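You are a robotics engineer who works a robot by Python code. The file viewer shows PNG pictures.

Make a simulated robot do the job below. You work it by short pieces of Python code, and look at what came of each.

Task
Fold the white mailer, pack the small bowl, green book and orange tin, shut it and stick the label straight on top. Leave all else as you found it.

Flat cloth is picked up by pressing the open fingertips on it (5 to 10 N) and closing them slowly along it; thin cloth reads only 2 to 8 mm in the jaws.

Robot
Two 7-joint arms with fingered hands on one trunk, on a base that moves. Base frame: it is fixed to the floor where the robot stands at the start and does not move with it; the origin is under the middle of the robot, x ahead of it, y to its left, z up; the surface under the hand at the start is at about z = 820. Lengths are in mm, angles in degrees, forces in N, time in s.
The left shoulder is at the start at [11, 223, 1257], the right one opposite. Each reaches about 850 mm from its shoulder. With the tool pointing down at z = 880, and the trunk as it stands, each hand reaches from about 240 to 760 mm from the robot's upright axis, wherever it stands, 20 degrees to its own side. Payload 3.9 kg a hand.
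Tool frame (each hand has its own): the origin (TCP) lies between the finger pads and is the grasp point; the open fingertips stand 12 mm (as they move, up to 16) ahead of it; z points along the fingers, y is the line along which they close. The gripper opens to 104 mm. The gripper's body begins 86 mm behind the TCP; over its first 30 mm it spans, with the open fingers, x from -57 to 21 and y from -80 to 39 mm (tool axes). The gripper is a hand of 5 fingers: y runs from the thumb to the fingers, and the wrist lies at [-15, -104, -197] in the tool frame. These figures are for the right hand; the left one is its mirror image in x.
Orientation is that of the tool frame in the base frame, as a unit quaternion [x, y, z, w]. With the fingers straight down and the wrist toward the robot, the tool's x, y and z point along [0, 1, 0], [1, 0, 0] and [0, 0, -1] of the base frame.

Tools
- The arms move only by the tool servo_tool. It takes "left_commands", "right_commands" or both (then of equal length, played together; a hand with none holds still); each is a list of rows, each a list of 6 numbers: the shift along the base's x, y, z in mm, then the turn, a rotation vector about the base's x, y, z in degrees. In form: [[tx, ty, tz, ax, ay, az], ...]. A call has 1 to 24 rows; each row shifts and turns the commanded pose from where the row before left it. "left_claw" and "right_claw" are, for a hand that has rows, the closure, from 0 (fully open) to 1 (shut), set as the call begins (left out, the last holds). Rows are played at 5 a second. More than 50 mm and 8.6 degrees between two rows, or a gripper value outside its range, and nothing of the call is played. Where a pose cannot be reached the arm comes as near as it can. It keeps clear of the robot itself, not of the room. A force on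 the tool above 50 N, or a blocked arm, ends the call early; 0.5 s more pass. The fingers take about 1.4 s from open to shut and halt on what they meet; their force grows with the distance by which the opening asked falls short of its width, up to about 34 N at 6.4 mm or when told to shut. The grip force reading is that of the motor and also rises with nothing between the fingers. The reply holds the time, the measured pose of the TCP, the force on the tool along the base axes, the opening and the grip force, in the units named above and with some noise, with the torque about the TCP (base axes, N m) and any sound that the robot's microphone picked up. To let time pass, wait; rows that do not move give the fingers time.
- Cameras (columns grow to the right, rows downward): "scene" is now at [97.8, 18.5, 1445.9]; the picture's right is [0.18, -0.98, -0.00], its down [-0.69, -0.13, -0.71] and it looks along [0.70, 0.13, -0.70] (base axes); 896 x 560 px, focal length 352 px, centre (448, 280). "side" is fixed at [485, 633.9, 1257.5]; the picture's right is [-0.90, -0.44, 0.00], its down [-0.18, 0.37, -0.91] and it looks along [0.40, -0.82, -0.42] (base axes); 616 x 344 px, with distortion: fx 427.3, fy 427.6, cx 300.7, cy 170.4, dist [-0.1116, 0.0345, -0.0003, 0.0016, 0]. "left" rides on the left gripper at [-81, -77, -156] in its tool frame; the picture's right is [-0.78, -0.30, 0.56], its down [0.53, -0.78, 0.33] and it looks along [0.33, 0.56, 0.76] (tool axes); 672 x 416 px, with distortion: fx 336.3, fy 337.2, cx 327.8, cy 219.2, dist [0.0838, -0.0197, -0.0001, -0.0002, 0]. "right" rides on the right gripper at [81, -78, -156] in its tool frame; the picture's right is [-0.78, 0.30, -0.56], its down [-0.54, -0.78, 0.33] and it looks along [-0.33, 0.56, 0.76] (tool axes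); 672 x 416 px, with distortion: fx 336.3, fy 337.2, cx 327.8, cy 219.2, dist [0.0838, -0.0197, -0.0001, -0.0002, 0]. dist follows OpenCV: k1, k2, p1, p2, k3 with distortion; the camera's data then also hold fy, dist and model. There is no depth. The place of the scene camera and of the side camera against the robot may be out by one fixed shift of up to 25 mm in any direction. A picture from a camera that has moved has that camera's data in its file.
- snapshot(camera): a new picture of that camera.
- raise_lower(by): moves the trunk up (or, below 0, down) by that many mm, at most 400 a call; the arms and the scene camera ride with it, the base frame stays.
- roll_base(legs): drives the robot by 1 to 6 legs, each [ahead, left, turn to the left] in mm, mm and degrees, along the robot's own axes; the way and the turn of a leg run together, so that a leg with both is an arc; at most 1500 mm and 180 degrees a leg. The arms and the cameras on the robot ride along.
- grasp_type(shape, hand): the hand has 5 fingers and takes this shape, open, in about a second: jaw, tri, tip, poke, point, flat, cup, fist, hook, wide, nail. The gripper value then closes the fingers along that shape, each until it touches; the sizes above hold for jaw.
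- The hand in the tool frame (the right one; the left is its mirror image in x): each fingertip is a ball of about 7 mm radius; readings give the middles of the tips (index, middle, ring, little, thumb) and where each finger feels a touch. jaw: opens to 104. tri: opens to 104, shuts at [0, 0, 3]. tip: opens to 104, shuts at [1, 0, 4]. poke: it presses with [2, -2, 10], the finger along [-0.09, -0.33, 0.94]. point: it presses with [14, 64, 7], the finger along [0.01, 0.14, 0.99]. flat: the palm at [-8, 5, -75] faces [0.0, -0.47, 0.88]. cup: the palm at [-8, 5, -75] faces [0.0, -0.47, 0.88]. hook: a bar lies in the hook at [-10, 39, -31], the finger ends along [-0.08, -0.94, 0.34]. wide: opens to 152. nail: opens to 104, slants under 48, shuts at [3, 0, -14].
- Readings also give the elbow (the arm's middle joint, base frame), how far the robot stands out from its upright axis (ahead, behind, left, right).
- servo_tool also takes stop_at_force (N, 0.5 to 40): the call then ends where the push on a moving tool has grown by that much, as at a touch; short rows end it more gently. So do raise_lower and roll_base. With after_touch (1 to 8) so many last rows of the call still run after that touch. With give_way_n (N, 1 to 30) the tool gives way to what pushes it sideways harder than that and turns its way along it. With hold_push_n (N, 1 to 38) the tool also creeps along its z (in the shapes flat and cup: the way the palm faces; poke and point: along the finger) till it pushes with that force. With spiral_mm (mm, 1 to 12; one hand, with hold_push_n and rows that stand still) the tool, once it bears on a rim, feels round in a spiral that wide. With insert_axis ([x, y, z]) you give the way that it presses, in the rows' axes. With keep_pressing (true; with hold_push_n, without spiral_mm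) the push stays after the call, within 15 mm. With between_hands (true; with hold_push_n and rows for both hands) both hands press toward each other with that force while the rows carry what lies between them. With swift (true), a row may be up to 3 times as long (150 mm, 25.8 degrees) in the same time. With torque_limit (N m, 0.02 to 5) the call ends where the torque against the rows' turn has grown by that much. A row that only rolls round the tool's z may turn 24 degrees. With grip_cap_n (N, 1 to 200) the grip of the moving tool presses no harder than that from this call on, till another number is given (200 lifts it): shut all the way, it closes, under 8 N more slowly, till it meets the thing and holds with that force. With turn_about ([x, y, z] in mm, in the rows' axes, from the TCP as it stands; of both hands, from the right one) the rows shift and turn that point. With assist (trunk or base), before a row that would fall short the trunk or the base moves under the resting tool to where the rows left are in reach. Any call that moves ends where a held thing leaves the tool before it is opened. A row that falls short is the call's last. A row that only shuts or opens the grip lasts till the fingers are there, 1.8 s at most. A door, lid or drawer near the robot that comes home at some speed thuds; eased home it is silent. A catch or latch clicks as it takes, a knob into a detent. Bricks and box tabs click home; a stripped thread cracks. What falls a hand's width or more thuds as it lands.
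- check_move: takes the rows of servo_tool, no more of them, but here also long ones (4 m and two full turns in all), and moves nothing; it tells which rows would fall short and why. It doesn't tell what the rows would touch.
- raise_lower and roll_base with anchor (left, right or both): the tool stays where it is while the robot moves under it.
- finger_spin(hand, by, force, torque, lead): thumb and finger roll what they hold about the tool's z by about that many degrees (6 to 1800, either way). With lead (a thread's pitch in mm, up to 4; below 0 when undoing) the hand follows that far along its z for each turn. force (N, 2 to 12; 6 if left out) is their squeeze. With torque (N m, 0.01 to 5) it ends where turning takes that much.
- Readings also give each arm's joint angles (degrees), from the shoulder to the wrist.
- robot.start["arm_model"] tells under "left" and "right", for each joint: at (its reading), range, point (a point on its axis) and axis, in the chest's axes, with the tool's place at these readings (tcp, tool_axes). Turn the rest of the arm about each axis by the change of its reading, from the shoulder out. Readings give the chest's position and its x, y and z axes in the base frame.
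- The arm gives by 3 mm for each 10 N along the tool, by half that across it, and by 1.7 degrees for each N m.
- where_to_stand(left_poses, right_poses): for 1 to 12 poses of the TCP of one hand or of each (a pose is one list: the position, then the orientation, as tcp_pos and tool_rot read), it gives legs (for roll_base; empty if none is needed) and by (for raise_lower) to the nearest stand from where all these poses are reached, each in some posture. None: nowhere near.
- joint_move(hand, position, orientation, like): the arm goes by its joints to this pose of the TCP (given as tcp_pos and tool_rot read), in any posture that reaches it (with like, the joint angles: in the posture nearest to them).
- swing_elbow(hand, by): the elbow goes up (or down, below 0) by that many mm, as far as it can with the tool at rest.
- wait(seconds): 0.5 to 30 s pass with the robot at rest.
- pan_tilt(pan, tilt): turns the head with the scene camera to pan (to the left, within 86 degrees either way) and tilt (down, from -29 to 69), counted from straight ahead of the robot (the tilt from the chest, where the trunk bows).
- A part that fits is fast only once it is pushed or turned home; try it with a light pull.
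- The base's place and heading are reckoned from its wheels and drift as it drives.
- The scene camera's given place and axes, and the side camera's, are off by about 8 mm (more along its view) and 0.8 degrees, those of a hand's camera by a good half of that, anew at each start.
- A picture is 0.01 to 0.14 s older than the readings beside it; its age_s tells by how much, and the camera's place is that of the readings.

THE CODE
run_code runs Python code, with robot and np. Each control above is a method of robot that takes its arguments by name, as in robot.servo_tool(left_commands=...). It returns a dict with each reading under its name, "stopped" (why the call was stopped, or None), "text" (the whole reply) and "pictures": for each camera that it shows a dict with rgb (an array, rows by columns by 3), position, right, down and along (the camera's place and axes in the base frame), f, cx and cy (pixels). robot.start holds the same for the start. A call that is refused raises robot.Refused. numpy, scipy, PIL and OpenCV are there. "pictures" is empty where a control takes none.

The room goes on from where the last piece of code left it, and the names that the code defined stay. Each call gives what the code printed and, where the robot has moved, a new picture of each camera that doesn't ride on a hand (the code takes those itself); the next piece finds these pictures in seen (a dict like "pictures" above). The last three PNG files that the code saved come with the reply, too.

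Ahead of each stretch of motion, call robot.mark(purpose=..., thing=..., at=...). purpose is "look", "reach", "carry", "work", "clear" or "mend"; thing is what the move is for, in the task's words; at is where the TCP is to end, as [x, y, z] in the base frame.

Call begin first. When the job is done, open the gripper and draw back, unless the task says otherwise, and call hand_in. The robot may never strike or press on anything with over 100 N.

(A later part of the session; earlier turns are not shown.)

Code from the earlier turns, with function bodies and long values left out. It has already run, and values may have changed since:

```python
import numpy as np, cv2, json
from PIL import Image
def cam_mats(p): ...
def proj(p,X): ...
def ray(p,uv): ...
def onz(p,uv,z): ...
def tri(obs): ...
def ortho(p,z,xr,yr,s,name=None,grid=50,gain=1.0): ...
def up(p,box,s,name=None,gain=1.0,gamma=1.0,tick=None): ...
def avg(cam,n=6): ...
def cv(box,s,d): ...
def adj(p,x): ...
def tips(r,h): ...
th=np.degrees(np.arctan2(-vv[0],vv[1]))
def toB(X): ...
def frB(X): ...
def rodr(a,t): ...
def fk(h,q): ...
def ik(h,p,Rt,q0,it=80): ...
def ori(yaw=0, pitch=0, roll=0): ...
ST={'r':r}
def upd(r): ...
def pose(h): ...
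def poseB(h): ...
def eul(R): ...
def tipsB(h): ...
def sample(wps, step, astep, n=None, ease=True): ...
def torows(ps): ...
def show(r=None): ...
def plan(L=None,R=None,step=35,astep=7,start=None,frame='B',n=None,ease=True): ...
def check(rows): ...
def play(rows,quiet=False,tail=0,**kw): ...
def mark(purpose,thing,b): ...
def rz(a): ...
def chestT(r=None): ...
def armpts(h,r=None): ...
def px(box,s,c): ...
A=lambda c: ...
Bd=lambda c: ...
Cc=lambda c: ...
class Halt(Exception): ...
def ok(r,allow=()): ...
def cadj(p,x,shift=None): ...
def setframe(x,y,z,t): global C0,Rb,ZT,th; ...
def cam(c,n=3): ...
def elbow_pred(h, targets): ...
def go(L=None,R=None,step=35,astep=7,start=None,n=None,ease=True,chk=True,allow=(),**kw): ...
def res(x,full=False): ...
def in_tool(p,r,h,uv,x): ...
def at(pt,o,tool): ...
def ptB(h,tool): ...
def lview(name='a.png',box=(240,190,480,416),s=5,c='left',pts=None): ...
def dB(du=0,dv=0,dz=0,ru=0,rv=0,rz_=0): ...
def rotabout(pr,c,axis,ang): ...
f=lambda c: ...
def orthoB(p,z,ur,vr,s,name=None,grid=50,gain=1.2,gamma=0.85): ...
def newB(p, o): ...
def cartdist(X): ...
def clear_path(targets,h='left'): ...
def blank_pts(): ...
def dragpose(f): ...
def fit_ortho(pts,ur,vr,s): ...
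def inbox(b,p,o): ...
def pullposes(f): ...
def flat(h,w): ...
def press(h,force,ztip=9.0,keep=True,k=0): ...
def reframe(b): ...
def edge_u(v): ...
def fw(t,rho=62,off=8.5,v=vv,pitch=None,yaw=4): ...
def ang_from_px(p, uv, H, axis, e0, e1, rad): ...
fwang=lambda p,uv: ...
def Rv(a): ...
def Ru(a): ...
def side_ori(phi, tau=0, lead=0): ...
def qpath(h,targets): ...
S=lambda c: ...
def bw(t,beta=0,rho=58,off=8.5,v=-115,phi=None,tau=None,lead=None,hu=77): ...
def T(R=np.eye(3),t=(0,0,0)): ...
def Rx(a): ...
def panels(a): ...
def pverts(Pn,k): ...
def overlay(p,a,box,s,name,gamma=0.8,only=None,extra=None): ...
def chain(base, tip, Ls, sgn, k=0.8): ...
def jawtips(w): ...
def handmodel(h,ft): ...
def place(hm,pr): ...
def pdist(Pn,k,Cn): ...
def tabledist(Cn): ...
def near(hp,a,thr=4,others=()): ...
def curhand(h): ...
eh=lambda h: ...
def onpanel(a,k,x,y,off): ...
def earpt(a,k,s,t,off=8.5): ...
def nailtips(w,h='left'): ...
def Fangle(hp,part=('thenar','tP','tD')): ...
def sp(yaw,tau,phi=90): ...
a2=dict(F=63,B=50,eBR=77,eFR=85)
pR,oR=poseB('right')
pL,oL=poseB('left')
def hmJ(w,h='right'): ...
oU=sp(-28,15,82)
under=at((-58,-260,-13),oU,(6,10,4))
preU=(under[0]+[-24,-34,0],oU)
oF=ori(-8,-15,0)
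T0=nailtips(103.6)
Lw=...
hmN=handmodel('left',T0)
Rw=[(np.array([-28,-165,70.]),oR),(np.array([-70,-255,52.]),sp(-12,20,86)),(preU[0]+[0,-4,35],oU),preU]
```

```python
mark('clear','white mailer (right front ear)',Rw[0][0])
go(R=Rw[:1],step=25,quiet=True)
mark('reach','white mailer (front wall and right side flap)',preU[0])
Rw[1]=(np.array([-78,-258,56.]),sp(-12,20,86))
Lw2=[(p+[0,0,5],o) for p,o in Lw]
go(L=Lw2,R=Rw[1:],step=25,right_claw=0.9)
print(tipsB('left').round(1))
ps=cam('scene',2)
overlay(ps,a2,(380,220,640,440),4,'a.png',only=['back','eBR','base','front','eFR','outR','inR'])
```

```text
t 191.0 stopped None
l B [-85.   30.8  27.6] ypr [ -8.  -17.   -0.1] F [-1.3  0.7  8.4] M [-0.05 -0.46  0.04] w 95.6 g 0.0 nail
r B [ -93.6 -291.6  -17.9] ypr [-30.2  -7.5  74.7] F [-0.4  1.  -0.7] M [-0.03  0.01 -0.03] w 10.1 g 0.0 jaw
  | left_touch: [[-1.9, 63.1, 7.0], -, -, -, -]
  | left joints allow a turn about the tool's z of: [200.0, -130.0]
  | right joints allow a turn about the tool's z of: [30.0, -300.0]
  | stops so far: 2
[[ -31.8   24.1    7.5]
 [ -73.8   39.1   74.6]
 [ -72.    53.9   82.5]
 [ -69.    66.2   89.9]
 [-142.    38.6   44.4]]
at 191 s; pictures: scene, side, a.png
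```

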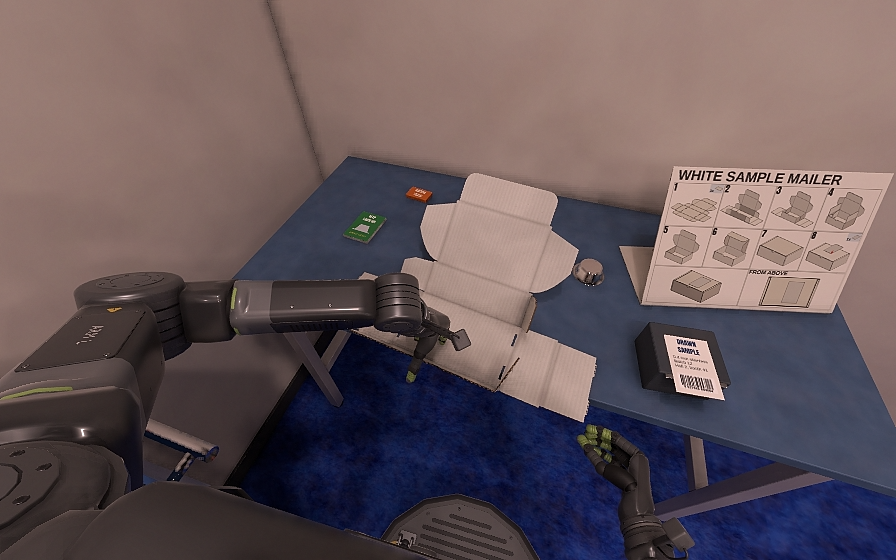

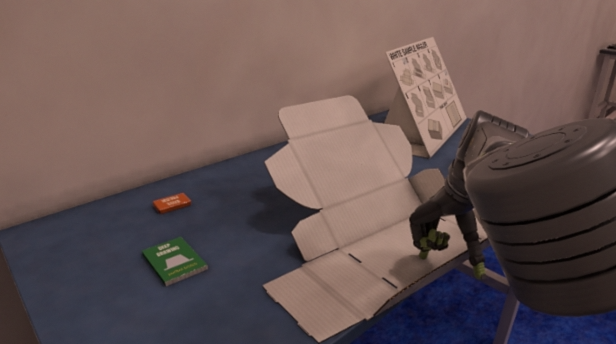

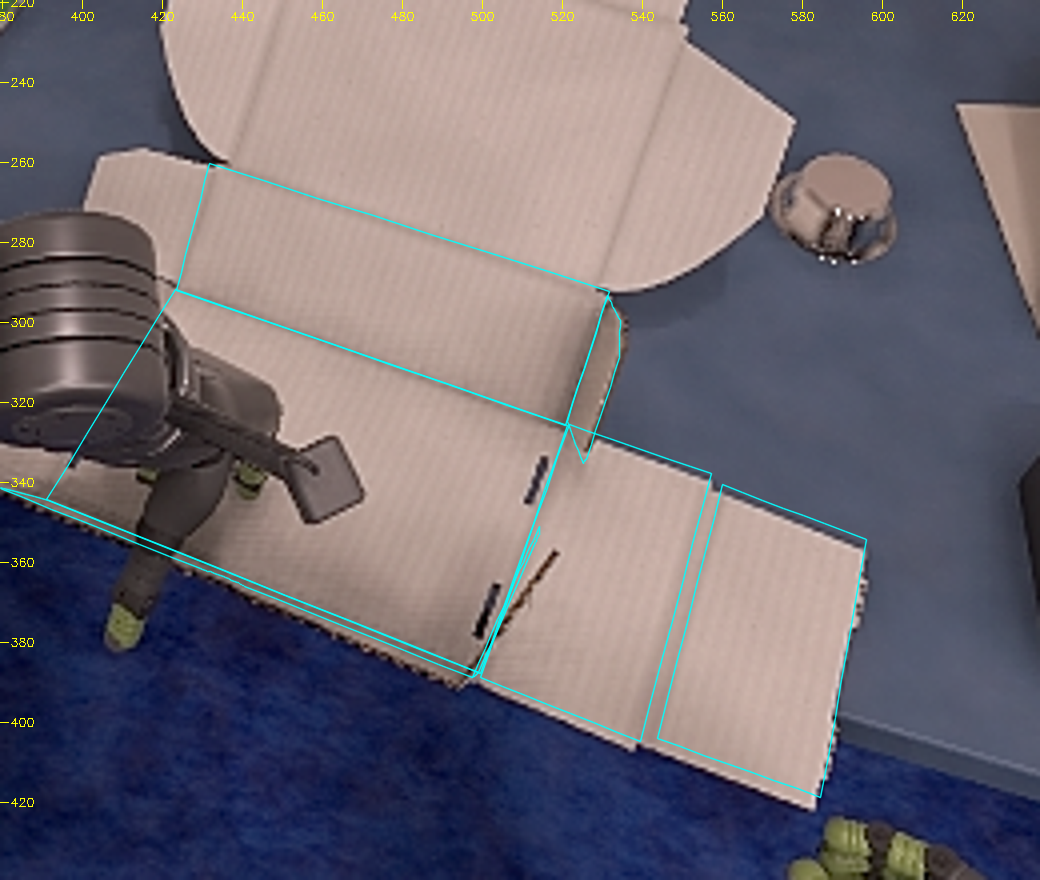

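```python
pL,oL=poseB('left'); d=oL[:,1]*21
mark('work','white mailer (hold front wall upright)',pL+d)
r=ok(play({'left_commands':[dB(*(d*0.4)),dB(*(d*0.4)),dB(*(d*0.2)),dB()]},left_claw=0.40))
print(tipsB('left').round(1))
r=ok(play({'left_commands':[dB(0,0,-2)]*3+[dB()]*2},hold_push_n=22,keep_pressing=False))
print(tipsB('left').round(1))
ps=cam('scene',2); pd=cam('side',2)
overlay(ps,dict(a2,F=88,eFR=72),(380,220,640,440),4,'a.png',only=['back','eBR','base','front','eFR','outR','inR'])
overlay(pd,dict(a2,F=88,eFR=72),(240,150,500,344),4,'b.png',only=['back','base','front','eFL','outL','inL'])
```

```text
t 193.8 stopped None
l B [-61.9  28.6  18.1] ypr [ -8.1 -17.8  -0.2] F [-0.4  0.5  1.7] M [-0.04 -0.06  0.05] w 0.1 g 5.3 nail
r B [ -91.6 -291.7  -18.6] ypr [-30.2  -7.6  74.6] F [0.1 0.3 0. ] M [-0.01  0.    0.  ] w 10.1 g 0.1 jaw
  | left_touch: [[-7.9, 2.9, -7.8], [8.3, -9.4, -38.3], -, -, [-1.9, -4.3, -13.2]]
  | left joints allow a turn about the tool's z of: [190.0, -140.0]
  | stops so far: 2
[[-52.   23.   29.9]
 [-44.7  34.9  74. ]
 [-43.9  51.4  82. ]
 [-40.8  62.7  86. ]
 [-66.8  27.3  32.6]]
t 195.3 stopped None
l B [-65.6  28.7   2.2] ypr [ -7.9 -16.9  -0.1] F [ 1.3  1.6 17.4] M [-0.09 -0.11 -0.07] w 0.1 g 0.1 nail
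r B [ -93.  -291.8  -18.7] ypr [-30.2  -7.5  74.7] F [-0.2  0.1  0.5] M [ 0.03  0.03 -0.01] w 10.1 g 0.1 jaw
  | left_mean force: [1.97, 0.72, 16.3]
  | left_touch: [[-7.5, 2.4, -6.0], [4.7, -9.8, -45.5], [25.1, -10.6, -40.2], -, [-1.7, -3.1, -13.2]]
  | right_mean force: [-0.03, -0.32, 0.29]
  | left joints allow a turn about the tool's z of: [180.0, -140.0]
  | stops so far: 2
[[-55.3  22.9  13.3]
 [-53.7  36.   51.3]
 [-51.2  51.5  58.8]
 [-49.8  64.4  65.1]
 [-69.6  27.1  15.8]]
at 195 s; pictures: scene, side, a.png, b.png
```

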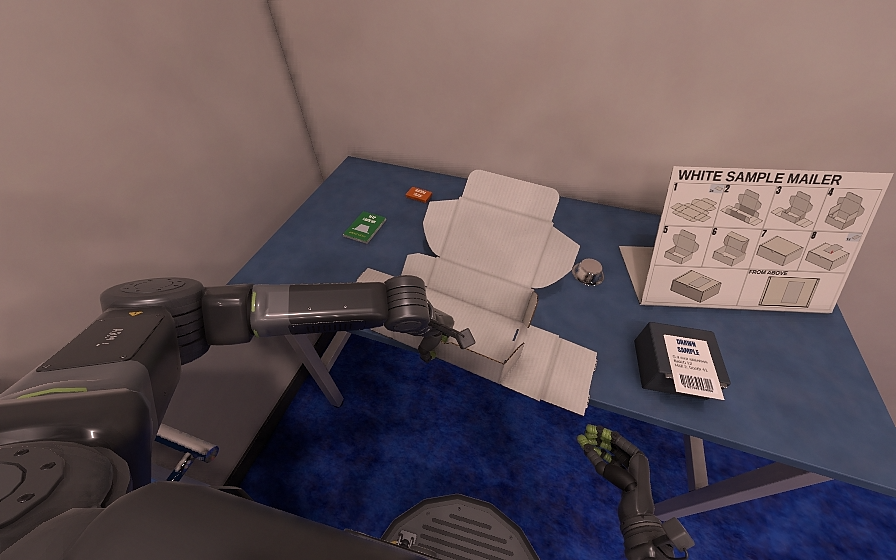

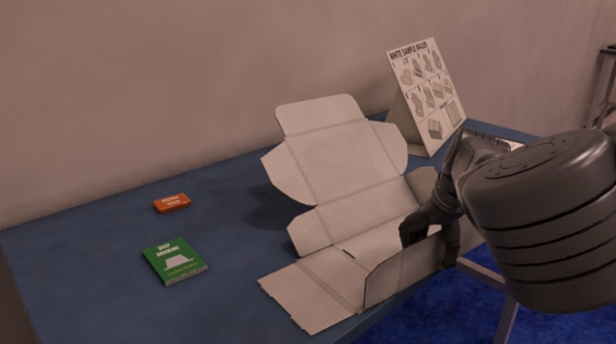

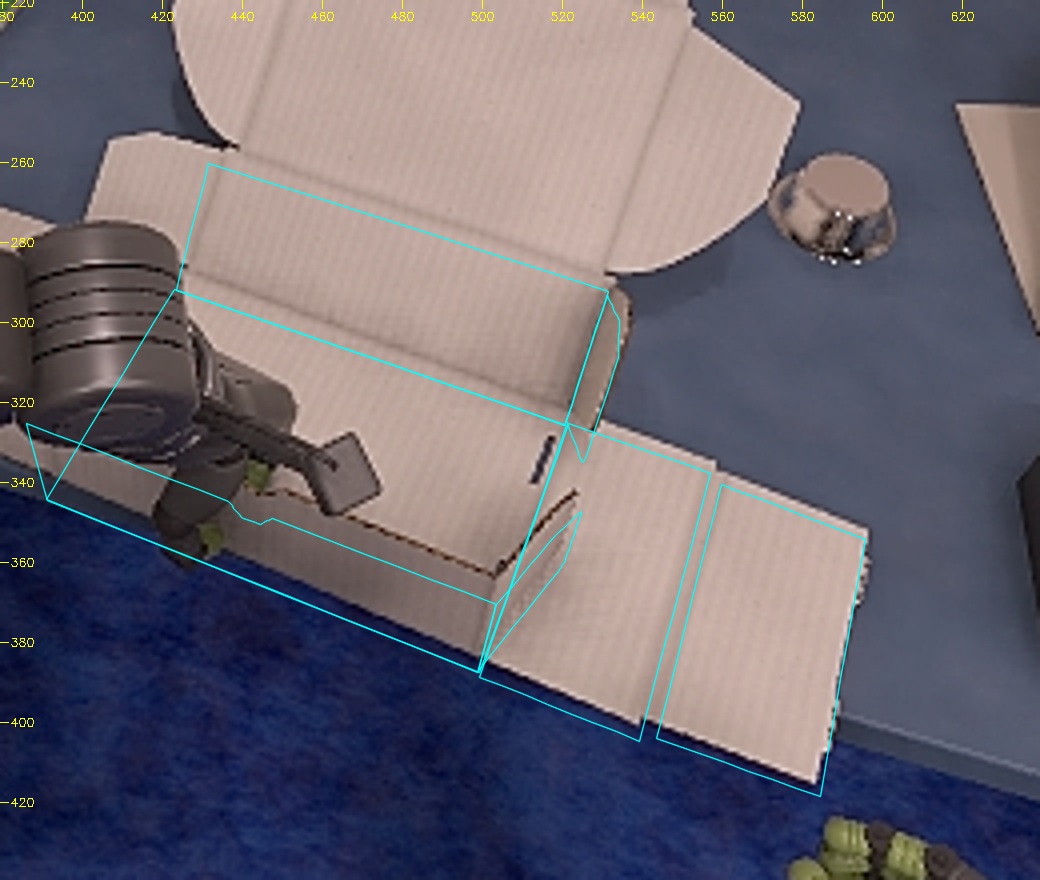

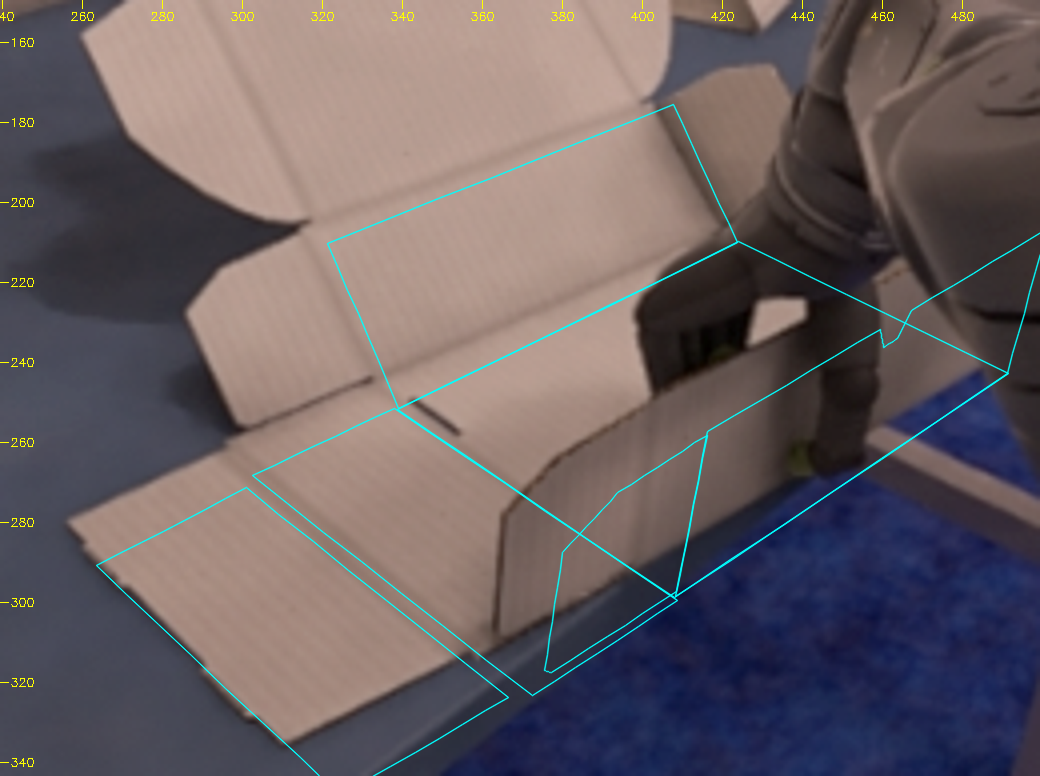

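```python
print(ST['r']['text'])
pl=cam('left',2); pr_=cam('right',2)
Image.fromarray(up(pl,(100,100,560,416),2.4,gamma=0.75,tick=20)).save('a.png')
Image.fromarray(up(pr_,(0,0,672,416),1.7,gamma=0.75,tick=40)).save('b.png')
orthoB(ps,2,(-120,140),(-320,160),2.4,'c.png');
```

```text
time: 195.3
left_tcp_pos: [528.9, 48.5, 822.4]
left_tool_rot: [0.872, 0.467, -0.07, -0.129]
left_contact_force: [1.9, 0.9, 17.4]
left_mean force: [1.97, 0.72, 16.3]
left_moment: [-0.13, -0.06, -0.07]
left_gripper_width: 0.1
left_grip_force: 0.1
left_shape: nail
left_fingertips: [[-4.3, 7.3, -13.8], [8.8, -4.0, -50.1], [24.5, -5.8, -57.4], [37.5, -8.0, -63.4], [-2.1, -7.6, -11.9]]
left_touch: [[-7.5, 2.4, -6.0], [4.7, -9.8, -45.5], [25.1, -10.6, -40.2], -, [-1.7, -3.1, -13.2]]
left_joint angles: [50.3, 42.2, -83.1, 103.1, 41.0, -64.0, 51.3]
left_elbow: [434.1, 369.8, 1119.3]
right_tcp_pos: [364.9, -228.2, 801.5]
right_tool_rot: [0.77, 0.194, 0.564, -0.227]
right_contact_force: [-0.1, 0.2, 0.5]
right_mean force: [-0.03, -0.32, 0.29]
right_moment: [0.04, 0.01, -0.01]
right_gripper_width: 10.1
right_grip_force: 0.1
right_shape: jaw
right_fingertips: [[6.0, 11.1, 3.6], [-10.6, 13.4, 3.9], [-27.2, 13.4, 0.4], [-43.2, 15.1, -11.8], [0.2, -13.2, 3.0]]
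right_joint angles: [-29.4, 25.3, -19.8, 98.9, 55.6, 14.1, 47.0]
right_elbow: [-106.5, -283.8, 1008.9]
left joints allow a turn about the tool's z of: [180.0, -140.0]
trunk travel left (down, up): [-393.0, -1.0]
robot x, y, heading: [114.5, 21.0, -17.0]
stands out: [461.0, 300.0, 497.0, 431.0]
chest position: [80.1, 28.8, 1278.9]
chest axes: [[0.957, -0.29, 0.0015], [0.29, 0.957, 0.0002], [-0.0015, 0.0002, 1.0]]
head pan, tilt: [15.0, 50.0]
stops so far: 2
at 195 s; pictures: a.png, b.png, c.png
```

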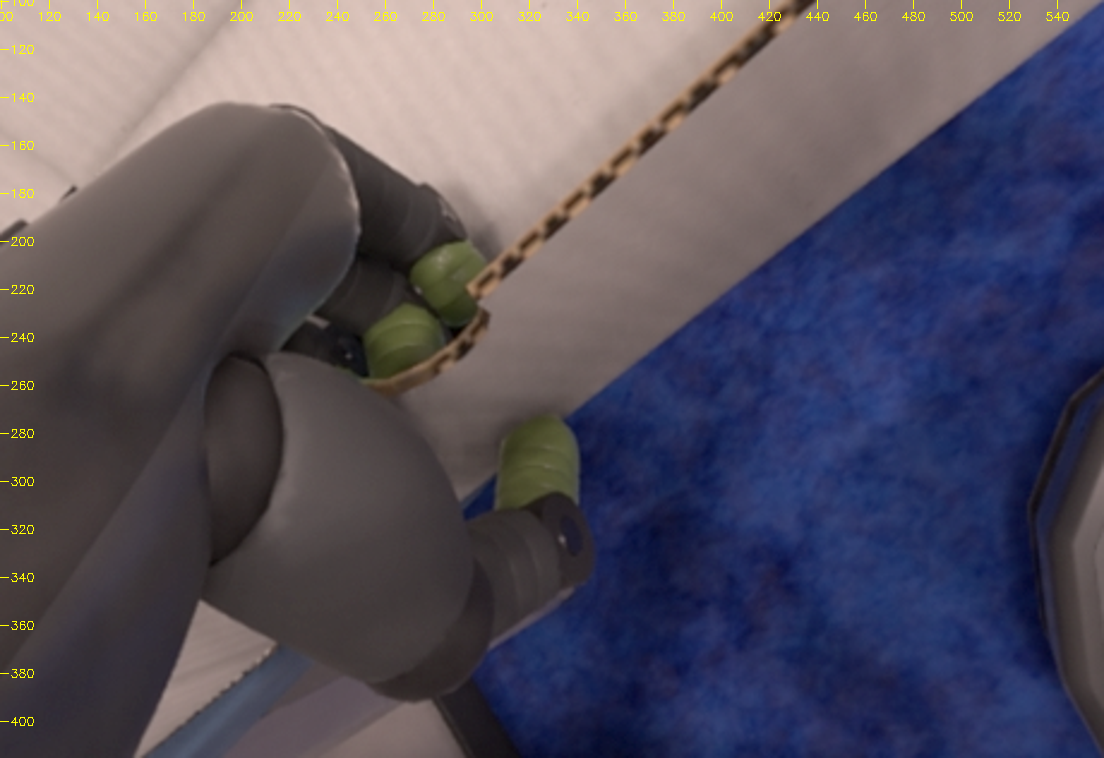

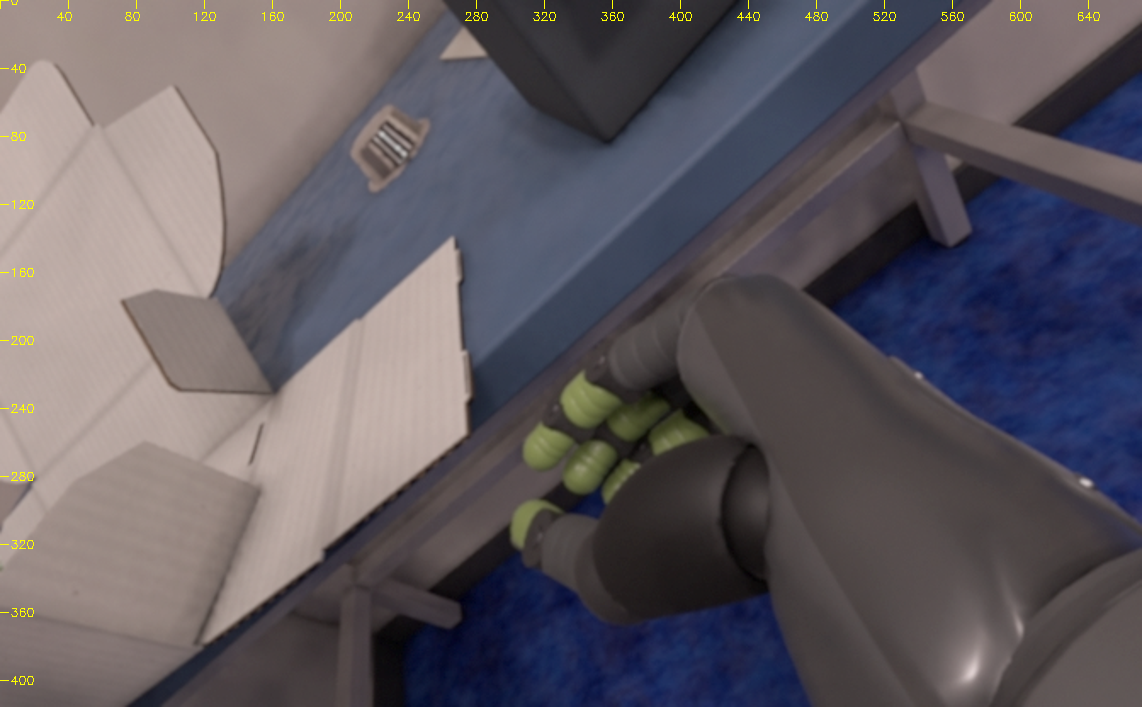

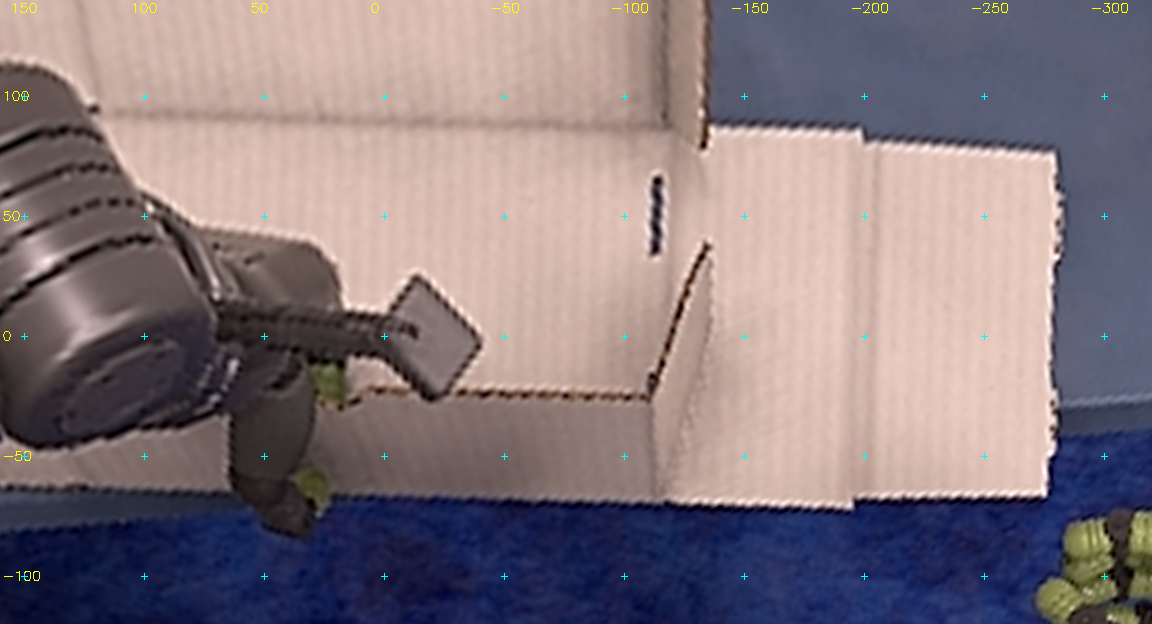

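```python
reframe((11.4,0.2,-1.35)); print(th,[round(edge_u(v),1) for v in (-270,-200,0,100,200)])
pL,oL=poseB('left'); print(pL,eul(oL))
oF=ori(-5,-15,0); hF=at((-30,22,9),oF,T0[0]); print(hF[0])
mark('mend','white mailer (hold its floor again)',hF[0])
# unload, then open while rising
r=ok(play({'left_commands':[dB(0,0,6),dB(0,0,4)]},quiet=True)); print(poseB('left')[0].round(1),ST['r']['left_contact_force'])
r=ok(play({'left_commands':[dB(-2,0,8),dB(-2,0,8),dB(-1,0,8),dB(-1,0,6),dB(0,0,3),dB(),dB()]},left_claw=0.0))
print(tipsB('left').round(1))
ps=cam('scene',2)
overlay(ps,dict(F=60,B=50,eBR=77,eFR=72),(380,220,640,440),4,'a.png',only=['back','eBR','base','front','eFR','outR','inR'])
```

```text
-27.104319579950857 [np.float64(-36.1), np.float64(-44.2), np.float64(-67.5), np.float64(-79.1), np.float64(-90.7)]
[-77.61621583  26.63061112   2.2       ] [ -6.56724868 -16.87902703  -0.09543979]
[-83.21564165  26.65576537  26.00527367]
[-80.8  27.9   4.8] [1.0, 0.0, 0.5]
t 197.9 stopped None
l B [-87.4  28.2  37.6] ypr [ -6.6 -17.6   0. ] F [-0.4 -0.2  1.2] M [-0.01 -0.03  0.01] w 92.6 g 0.1 nail
r B [ -97.2 -293.9  -18. ] ypr [-29.   -7.5  74.6] F [-0.6  0.  -0.3] M [-0.01 -0.02  0.  ] w 10.1 g 0.0 jaw
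  | left_mean force: [-0.12, 0.29, 0.13]
  | right_mean force: [-0.02, 0.06, 0.02]
  | left joints allow a turn about the tool's z of: [200.0, -130.0]
  | stops so far: 2
[[ -34.9   21.6   17. ]
 [ -74.6   35.7   83.3]
 [ -74.8   52.    92.2]
 [ -72.5   63.8   98.8]
 [-143.5   32.4   53.6]]
at 198 s; pictures: scene, side, a.png
```

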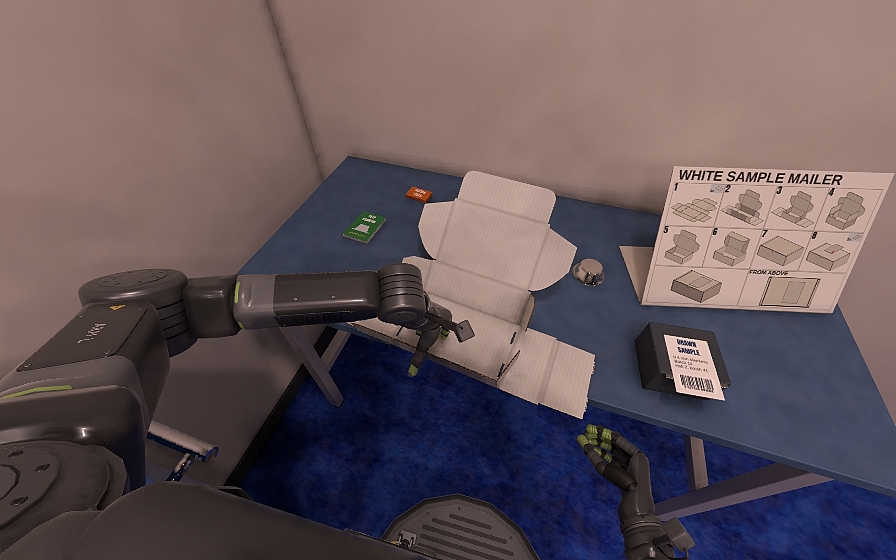

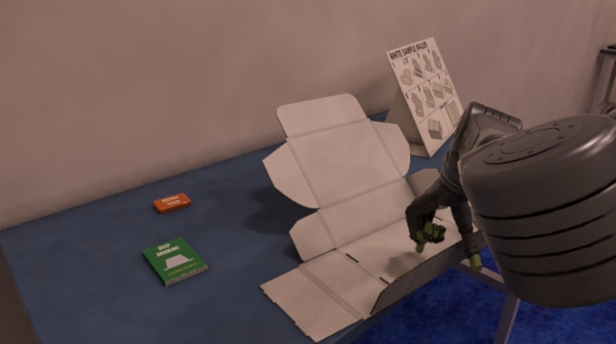

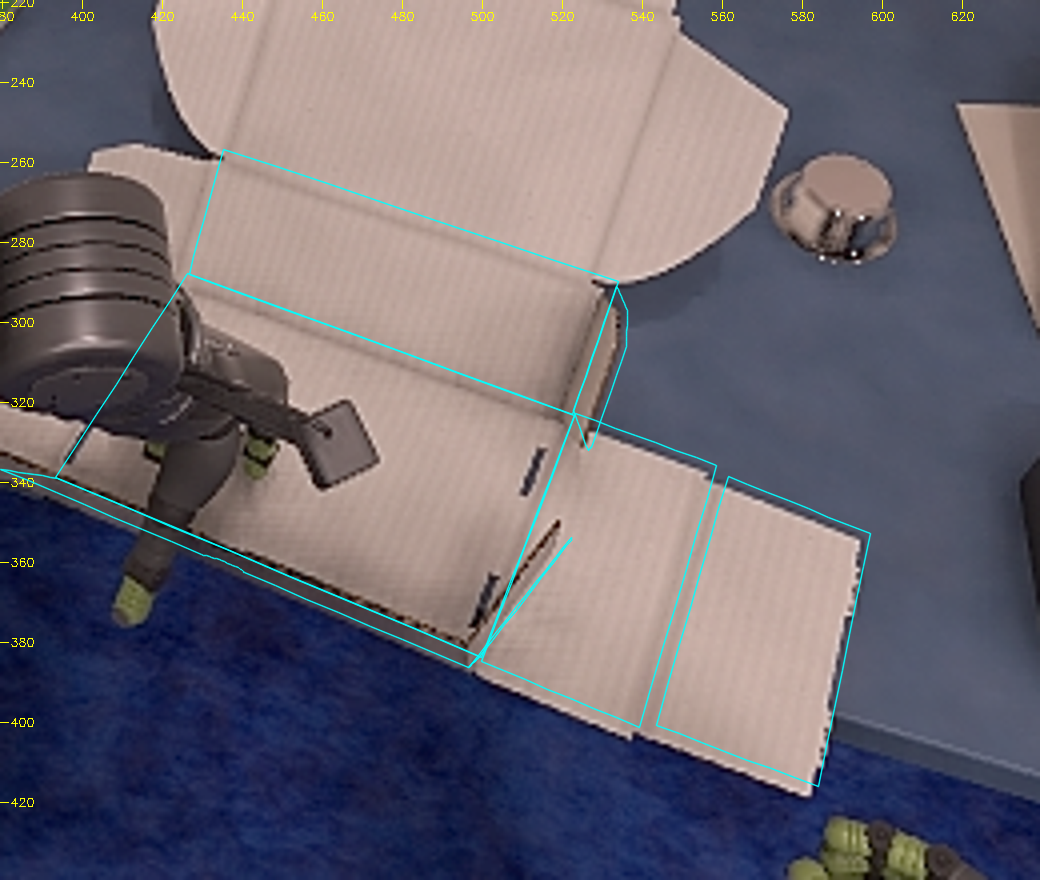

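```python
mark('reach','white mailer (hold its floor)',at((-27,24,9),oF,T0[0])[0])
go(L=[at((-26,24,13),oF,T0[0])],quiet=True,step=10)
r=ok(play({'left_commands':[dB(0,0,-2.5),dB(0,0,-2),dB(0,0,-1)]+[dB()]*2},hold_push_n=23,keep_pressing=False))
print(tipsB('left').round(1))
ps=cam('scene',3)
orthoB(ps,2,(-120,140),(-320,-40),4,'c.png');
```

```text
t 201.8 stopped None
l B [-79.4  28.6  23.4] ypr [ -4.9 -12.1  -0.1] F [-7.4  3.  24.8] M [-0.11 -1.32  0.1 ] w 93.4 g 0.1 nail
r B [ -98.2 -294.7  -19.4] ypr [-28.8  -7.5  74.6] F [ 0.2  0.  -0.1] M [0.01 0.02 0.01] w 10.1 g 0.1 jaw
  | left_mean force: [-4.88, 4.14, 24.1]
  | left_touch: [[-1.6, 63.3, 7.4], -, -, -, [-1.2, -39.3, -44.1]]
  | right_mean force: [-0.13, -0.18, 0.01]
  | left joints allow a turn about the tool's z of: [200.0, -130.0]
  | stops so far: 2
[[ -25.3   25.     8.4]
 [ -71.2   36.9   70.1]
 [ -72.8   53.3   78.6]
 [ -71.4   65.3   85.3]
 [-137.5   32.4   35.5]]
at 203 s; pictures: scene, side, c.png
```

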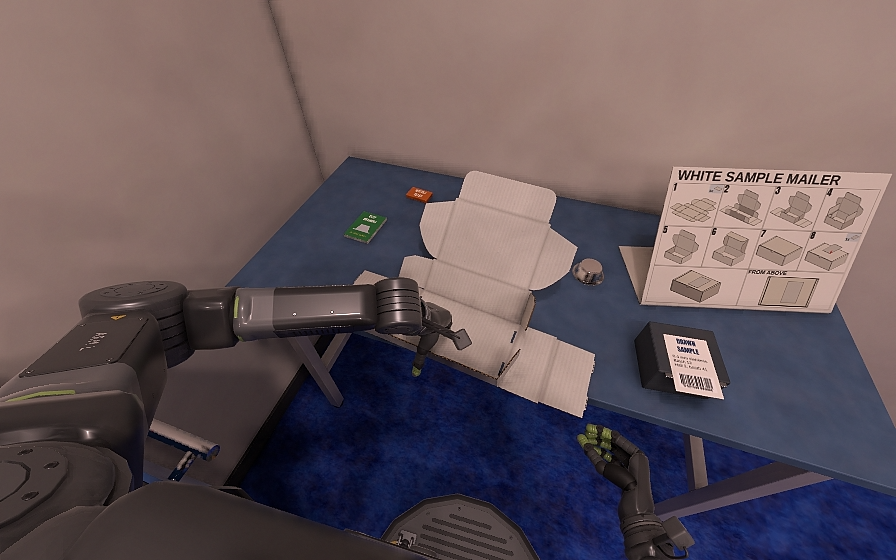

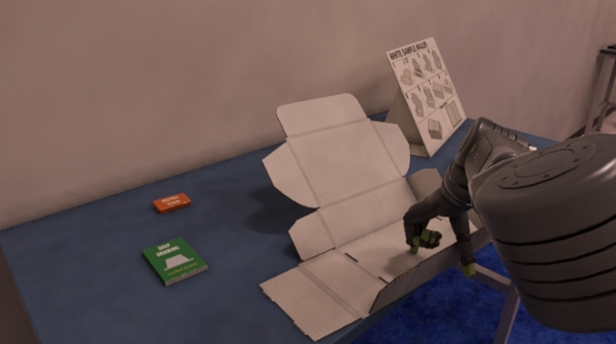

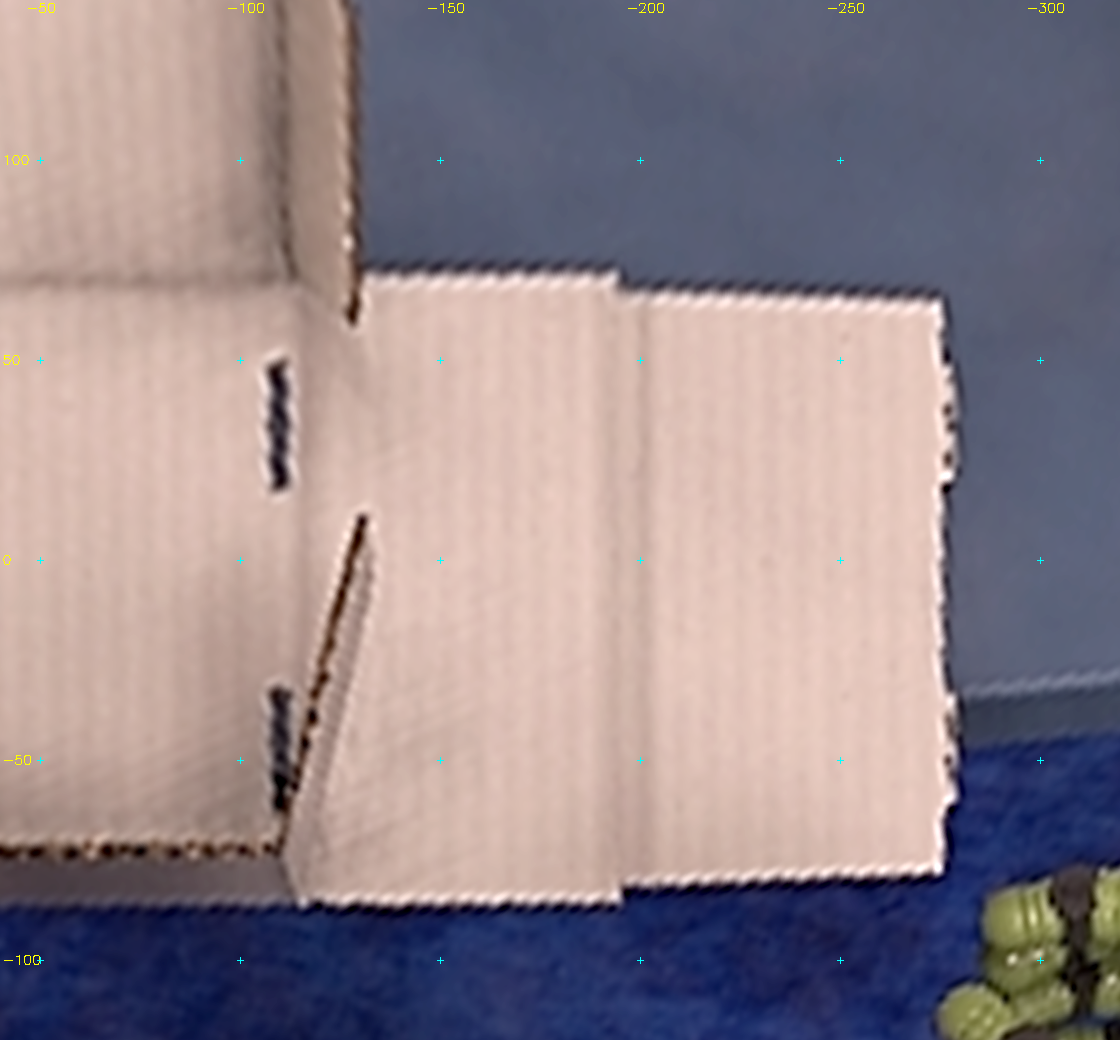

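```python
reframe((-6.8,2.8,0.2)); print([round(edge_u(v),1) for v in (-270,-200,0,100,200)])
def flap(theta,r,u,off=9.5,s=0,side='R'):
    sg=1 if side=='R' else -1
    if r<=78: return onpanel({'o'+side:theta},'out'+side,r,u*sg,off)
    return onpanel({'o'+side:theta,'s'+side:s},'strip'+side,r-78,u*sg,off)
IXc=(6,11,3.6)
oU=sp(-28,15,82)
S1=[(0,at(flap(0,140,-58,13),oU,IXc),10),(12,at(flap(12,140,-57,8.5),oU,IXc),10),(26,at(flap(26,136,-52,8.5),sp(-24,15,81),IXc),10)]
S2=[(th_,at(flap(th_,r_,u_),o_,jawtips(w_)[4]),w_) for th_,r_,u_,o_,w_ in [(40,130,-48,sp(-14,15,78),55),(54,124,-20,sp(-2,17,73),103),(68,118,22,sp(8,19,68),103),(80,113,44,sp(15,20,65),103)]]
for th_,pr,w_ in S1+S2:
    T_=jawtips(w_)@pr[1].T+pr[0]
    print(th_,pr[0].round(),'idx',T_[0].round(),'lit',T_[3].round(),'th',T_[4].round(),near(place(hmJ(w_),pr),dict(F=77,B=50,eBR=80,eFR=80,oR=th_),thr=6,others=[curhand('left')]))
qpath('right',[pr for _,pr,_ in S1+S2])
```

```text
[np.float64(-30.5), np.float64(-38.4), np.float64(-61.0), np.float64(-72.3), np.float64(-83.5)]
0 [ -71. -258.  -15.] idx [ -57. -260.  -12.] lit [ -73. -281.  -55.] th [ -80. -249.  -14.] inR:{iM: 2, iD: 2}
12 [ -70. -257.   18.] idx [ -56. -258.   22.] lit [ -72. -280.  -21.] th [ -79. -248.   19.] inR:{iM: 1, iD: 1, tD: 2}
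26 [ -65. -245.   50.] idx [ -51. -246.   53.] lit [ -66. -268.   10.] th [ -75. -237.   51.] inR:{iM: 6, iD: 1, tD: -2}
40 [ -16. -238.   71.] idx [  19. -243.   69.] lit [   2. -270.   28.] th [ -48. -225.   77.] inR:{tP: 4, tD: 0}
54 [  36. -209.   80.] idx [  93. -211.   68.] lit [  76. -245.   30.] th [ -20. -200.   96.] inR:{tD: 0}
68 [  77. -174.   87.] idx [ 133. -169.   71.] lit [ 119. -206.   35.] th [  22. -173.  107.] inR:{tD: 0}
80 [  98. -145.   88.] idx [ 152. -134.   69.] lit [ 140. -174.   35.] th [  44. -148.  111.] dR:{iP: 1, iM: -5, iD: -1} inR:{tD: 0}
[ -71. -258.  -15.] q [-26.  15. -16.  98.  56.   7.  40.] err 0.0 elbow [-493. -509.  165.] J6 [-253. -377.   35.]
[ -70. -257.   18.] q [-30.   9.  -9. 105.  55.  -3.  35.] err 0.0 elbow [-520. -479.  167.] J6 [-252. -376.   69.]
[ -65. -245.   50.] q [-29.   5.  -5. 111.  50. -14.  37.] err 0.0 elbow [-523. -458.  164.] J6 [-238. -376.  102.]
[ -16. -238.   71.] q [-18.  11.  -4. 109.  53. -28.  43.] err 0.0 elbow [-453. -484.  146.] J6 [-164. -395.  129.]
[  36. -209.   80.] q [ -1.  16.  -9.  99.  58. -40.  47.] err 0.0 elbow [-359. -494.  144.] J6 [ -75. -389.  153.]
[  77. -174.   87.] q [ 14.  17. -15.  87.  62. -48.  46.] err 0.0 elbow [-279. -481.  158.] J6 [   1. -365.  175.]
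[  98. -145.   88.] q [ 23.  15. -20.  77.  66. -53.  43.] err 0.0 elbow [-232. -462.  176.] J6 [  46. -340.  184.]
at 203 s; pictures: none, as the robot has not moved
```

```python
mark('work','white mailer (lift right side flap)',S1[-1][1][0])
go(R=[S1[0][1]],step=20,quiet=True); print(tipsB('right').round(1),ST['r']['right_contact_force'])
go(R=[S1[1][1],S1[2][1]],step=18)
ps=cam('scene',2)
overlay(ps,dict(F=77,B=50,eBR=77,eFR=72,oR=26),(380,220,640,440),4,'a.png',only=['back','eBR','base','front','eFR','outR','inR'])
```

```text
[[ -56.3 -258.5   -8.3]
 [ -58.2 -262.   -24.6]
 [ -63.8 -267.5  -39.6]
 [ -71.7 -281.3  -52.1]
 [ -78.8 -247.9  -10.4]] [0.1, -0.2, 0.5]
t 206.1 stopped None
l B [-67.8  25.4  23.7] ypr [ -5.  -11.8  -0.2] F [ 1.7  1.4 22.5] M [-0.15 -1.32  0.15] w 88.1 g 0.1 nail
r B [ -67.5 -246.3   48.2] ypr [-26.5  -8.6  74.5] F [-2.1 -0.9 -0.1] M [-0.01 -0.02  0.04] w 10.6 g 0.0 jaw
  | left_touch: [[-2.5, 59.8, 9.1], -, -, -, [-1.8, -39.1, -44.9]]
  | right_touch: [-, -, -, -, [4.1, -12.2, 6.2]]
  | right joints allow a turn about the tool's z of: [10.0, -300.0]
  | stops so far: 2
at 207 s; pictures: scene, side, a.png
```

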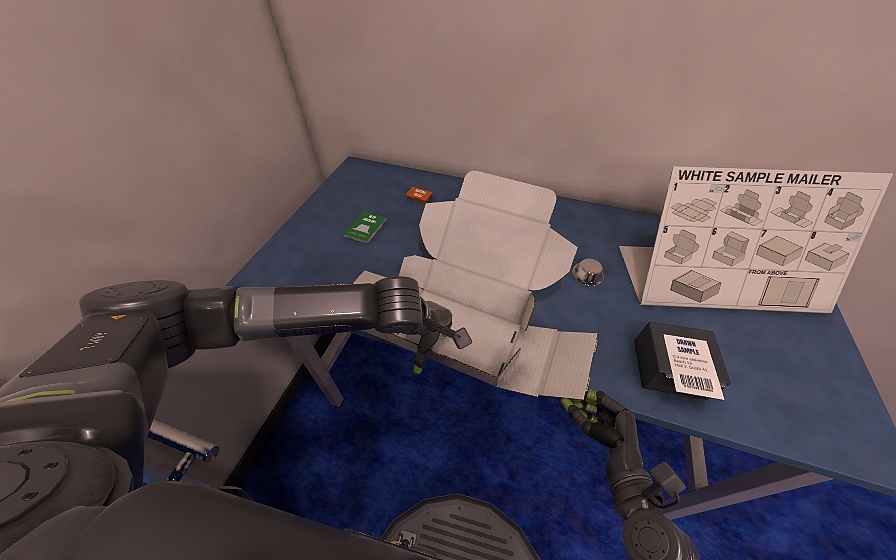

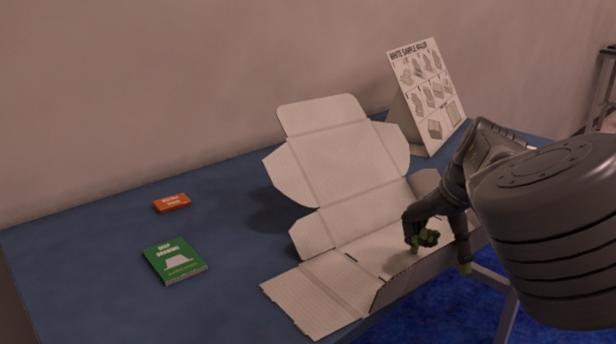

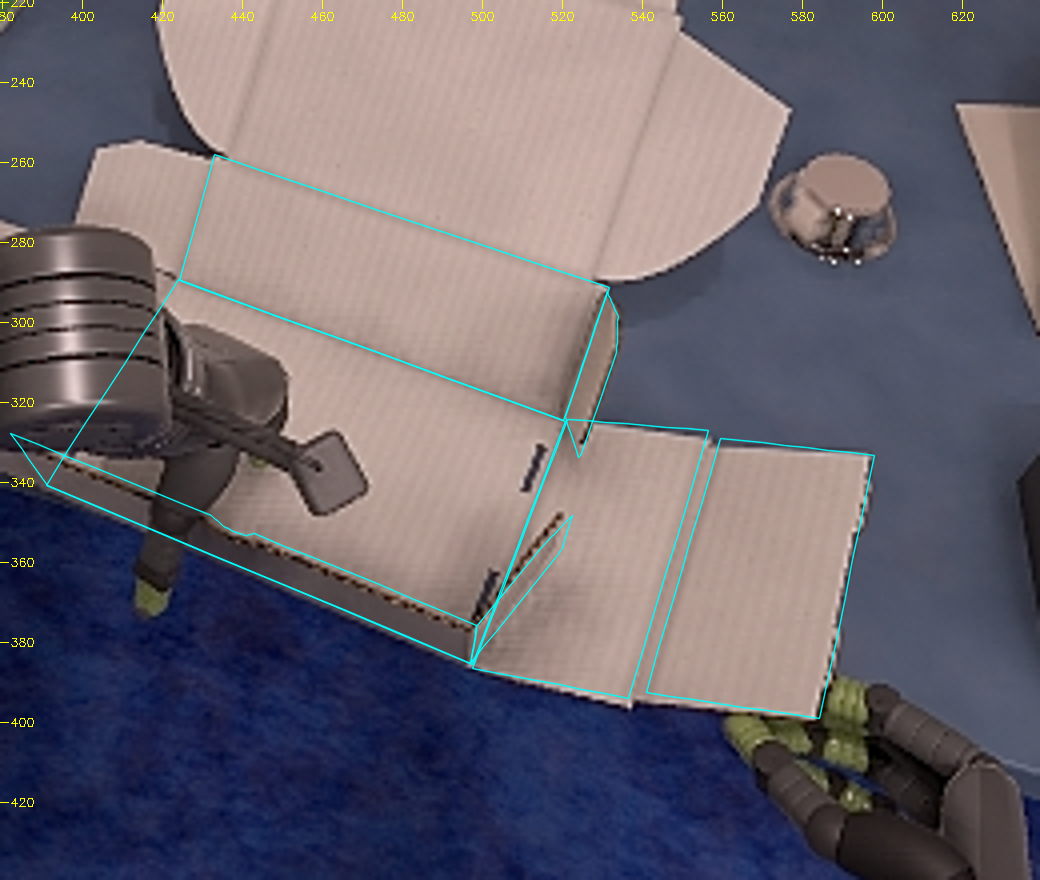

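```python
S1b=at(flap(36,132,-45),sp(-18,15,79),jawtips(10)[4])
S2=[(th_,at(flap(th_,r_,u_),o_,jawtips(w_)[4]),w_) for th_,r_,u_,o_,w_ in [(48,126,-25,sp(-8,16,75),50),(60,120,5,sp(2,18,70),95),(72,114,38,sp(12,20,64),103),(81,110,52,sp(20,21,60),103)]]
for th_,pr,w_ in [(36,S1b,10)]+S2:
    T_=jawtips(w_)@pr[1].T+pr[0]
    print(th_,pr[0].round(),'idx',T_[0].round(),'lit',T_[3].round(),'th',T_[4].round(),near(place(hmJ(w_),pr),dict(F=77,B=50,eBR=80,eFR=80,oR=th_),thr=6,others=[curhand('left')]))
qpath('right',[S1b]+[pr for _,pr,_ in S2])
```

```text
36 [ -34. -239.   69.] idx [ -20. -239.   72.] lit [ -35. -262.   29.] th [ -45. -232.   71.] inR:{iD: 5, tP: 1, tD: 1}
48 [   6. -220.   81.] idx [  38. -222.   78.] lit [  22. -250.   37.] th [ -25. -211.   88.] inR:{tD: 0}
60 [  57. -194.   83.] idx [ 109. -193.   70.] lit [  93. -228.   33.] th [   5. -188.  100.] inR:{tD: 0}
72 [  92. -163.   83.] idx [ 146. -156.   63.] lit [ 131. -195.   30.] th [  38. -164.  106.] inR:{tD: 0}
81 [ 104. -140.   81.] idx [ 156. -128.   58.] lit [ 144. -170.   27.] th [  52. -146.  108.] dR:{iP: 1, iM: 1} inR:{tD: 1}
[ -34. -239.   69.] q [-23.   8.  -4. 112.  49. -24.  43.] err 0.0 elbow [-483. -469.  152.] J6 [-193. -386.  125.]
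[   6. -220.   81.] q [-11.  14.  -6. 107.  53. -35.  48.] err 0.0 elbow [-411. -488.  142.] J6 [-124. -390.  147.]
[  57. -194.   83.] q [  5.  17. -12.  95.  58. -44.  49.] err 0.0 elbow [-322. -489.  148.] J6 [ -40. -378.  165.]
[  92. -163.   83.] q [ 19.  17. -18.  82.  63. -52.  47.] err 0.0 elbow [-249. -473.  168.] J6 [  30. -355.  181.]
[ 104. -140.   81.] q [ 28.  15. -22.  71.  67. -57.  43.] err 0.0 elbow [-208. -455.  188.] J6 [  70. -334.  189.]
at 207 s; pictures: none, as the robot has not moved
```

```python
hm103=hmJ(103); TH103=jawtips(103)[4]; IX103=jawtips(103)[0]
NM=np.array(hm103[2]); fing=np.array([n[0] in 'imrl' and n[1] in 'DM' for n in NM]); thD=np.array([n=='tD' for n in NM])
def solveu(tv,tz,o,a):
    # thumb u at which the fingers just touch the back wall from behind
    Pn=panels(a); Bq=np.radians(a['B']); nrm=np.array([np.sin(Bq),0,-np.cos(Bq)])
    pr=at((0,tv,tz),o,TH103); Cn,Rr,_=place(hm103,pr)
    d=(Cn-[77,0,1])@nrm-Rr-1; al=(Cn-[77,0,1])@np.array([np.cos(Bq),0,np.sin(Bq)])
    m=(Cn[:,1]>-121)&np.array([n[0] in 'imrl' and len(n)==2 for n in NM])
    if not m.any(): return None
    return -d[m].min()/nrm[0]
def design(a,tv,tz,yaws,taus,phis,top=4):
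    res=[]; Pn=panels(a)
    for y_ in yaws:
        for t_ in taus:
            for f_ in phis:
                o=sp(y_,t_,f_); u_=solveu(tv,tz,o,a)
                if u_ is None: continue
                pr=at((u_,tv,tz),o,TH103); Cn,Rr,_=place(hm103,pr)
                c={k:(pdist(Pn,k,Cn)-Rr)[~thD].min() for k in ('dR','outR','inR','stripR')}; c['table']=(tabledist(Cn)-Rr).min()
                ix=pr[0]+o@IX103; c['hook']=(ix[1]+118)*0.7; c['h']=(ix[2]-42)*0.8
                res.append((round(min(c.values()),1),y_,t_,f_,round(u_),ix.round(),{k:round(v) for k,v in c.items()}))
    res.sort(key=lambda x:-x[0])
    for r_ in res[:top]: print(r_)
for s_,r_ in [(0,112),(45,113),(88,114)]:
    a=dict(F=88,B=87,eBR=90,eFR=90,oR=90,sR=s_); t=flap(90,r_,0,9.5,s_); print(s_,t.round())
    design(a,t[1],t[2],(5,12,20,28),(10,18,26),(52,60,68,76))
```

```text
0 [   0. -129.  113.]
(np.float64(4.2), 28, 10, 68, -6, array([ 94., -82.,  75.]), {'dR': 7, 'outR': 4, 'inR': 15, 'stripR': 15, 'table': 28, 'hook': 25, 'h': 27})
(np.float64(3.3), 28, 18, 68, -10, array([ 92., -87.,  77.]), {'dR': 3, 'outR': 6, 'inR': 12, 'stripR': 12, 'table': 33, 'hook': 22, 'h': 28})
(np.float64(3.1), 28, 10, 60, 2, array([ 97., -88.,  61.]), {'dR': 14, 'outR': 3, 'inR': 20, 'stripR': 19, 'table': 16, 'hook': 21, 'h': 15})
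(np.float64(3.0), 28, 10, 76, -12, array([ 91., -78.,  91.]), {'dR': 3, 'outR': 9, 'inR': 12, 'stripR': 15, 'table': 41, 'hook': 28, 'h': 39})
45 [  -0. -101.  110.]
(np.float64(2.7), 20, 10, 60, 0, array([100., -74.,  58.]), {'dR': 7, 'outR': 3, 'inR': 18, 'stripR': 17, 'table': 14, 'hook': 31, 'h': 13})
(np.float64(2.3), 20, 18, 52, 5, array([101., -87.,  46.]), {'dR': 6, 'outR': 2, 'inR': 20, 'stripR': 20, 'table': 10, 'hook': 21, 'h': 4})
(np.float64(1.0), 28, 10, 60, 1, array([ 97., -60.,  58.]), {'dR': 1, 'outR': 10, 'inR': 17, 'stripR': 21, 'table': 14, 'hook': 41, 'h': 13})
(np.float64(0.7), 12, 18, 60, -5, array([100., -95.,  60.]), {'dR': 4, 'outR': 1, 'inR': 16, 'stripR': 12, 'table': 20, 'hook': 16, 'h': 14})
88 [ -0. -84.  90.]
(np.float64(0.2), 12, 10, 68, -10, array([ 99., -66.,  52.]), {'dR': 5, 'outR': 0, 'inR': 4, 'stripR': 4, 'table': 5, 'hook': 36, 'h': 8})
(np.float64(-0.1), 5, 10, 68, -8, array([102., -80.,  52.]), {'dR': 8, 'outR': 0, 'inR': 4, 'stripR': 4, 'table': 5, 'hook': 27, 'h': 8})
(np.float64(-0.3), 20, 10, 68, -10, array([ 95., -51.,  52.]), {'dR': 0, 'outR': 1, 'inR': 4, 'stripR': 4, 'table': 5, 'hook': 47, 'h': 8})
(np.float64(-0.9), 5, 26, 60, -5, array([100., -97.,  42.]), {'dR': 6, 'outR': -1, 'inR': 10, 'stripR': 11, 'table': 7, 'hook': 15, 'h': 0})
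at 207 s; pictures: none, as the robot has not moved
```

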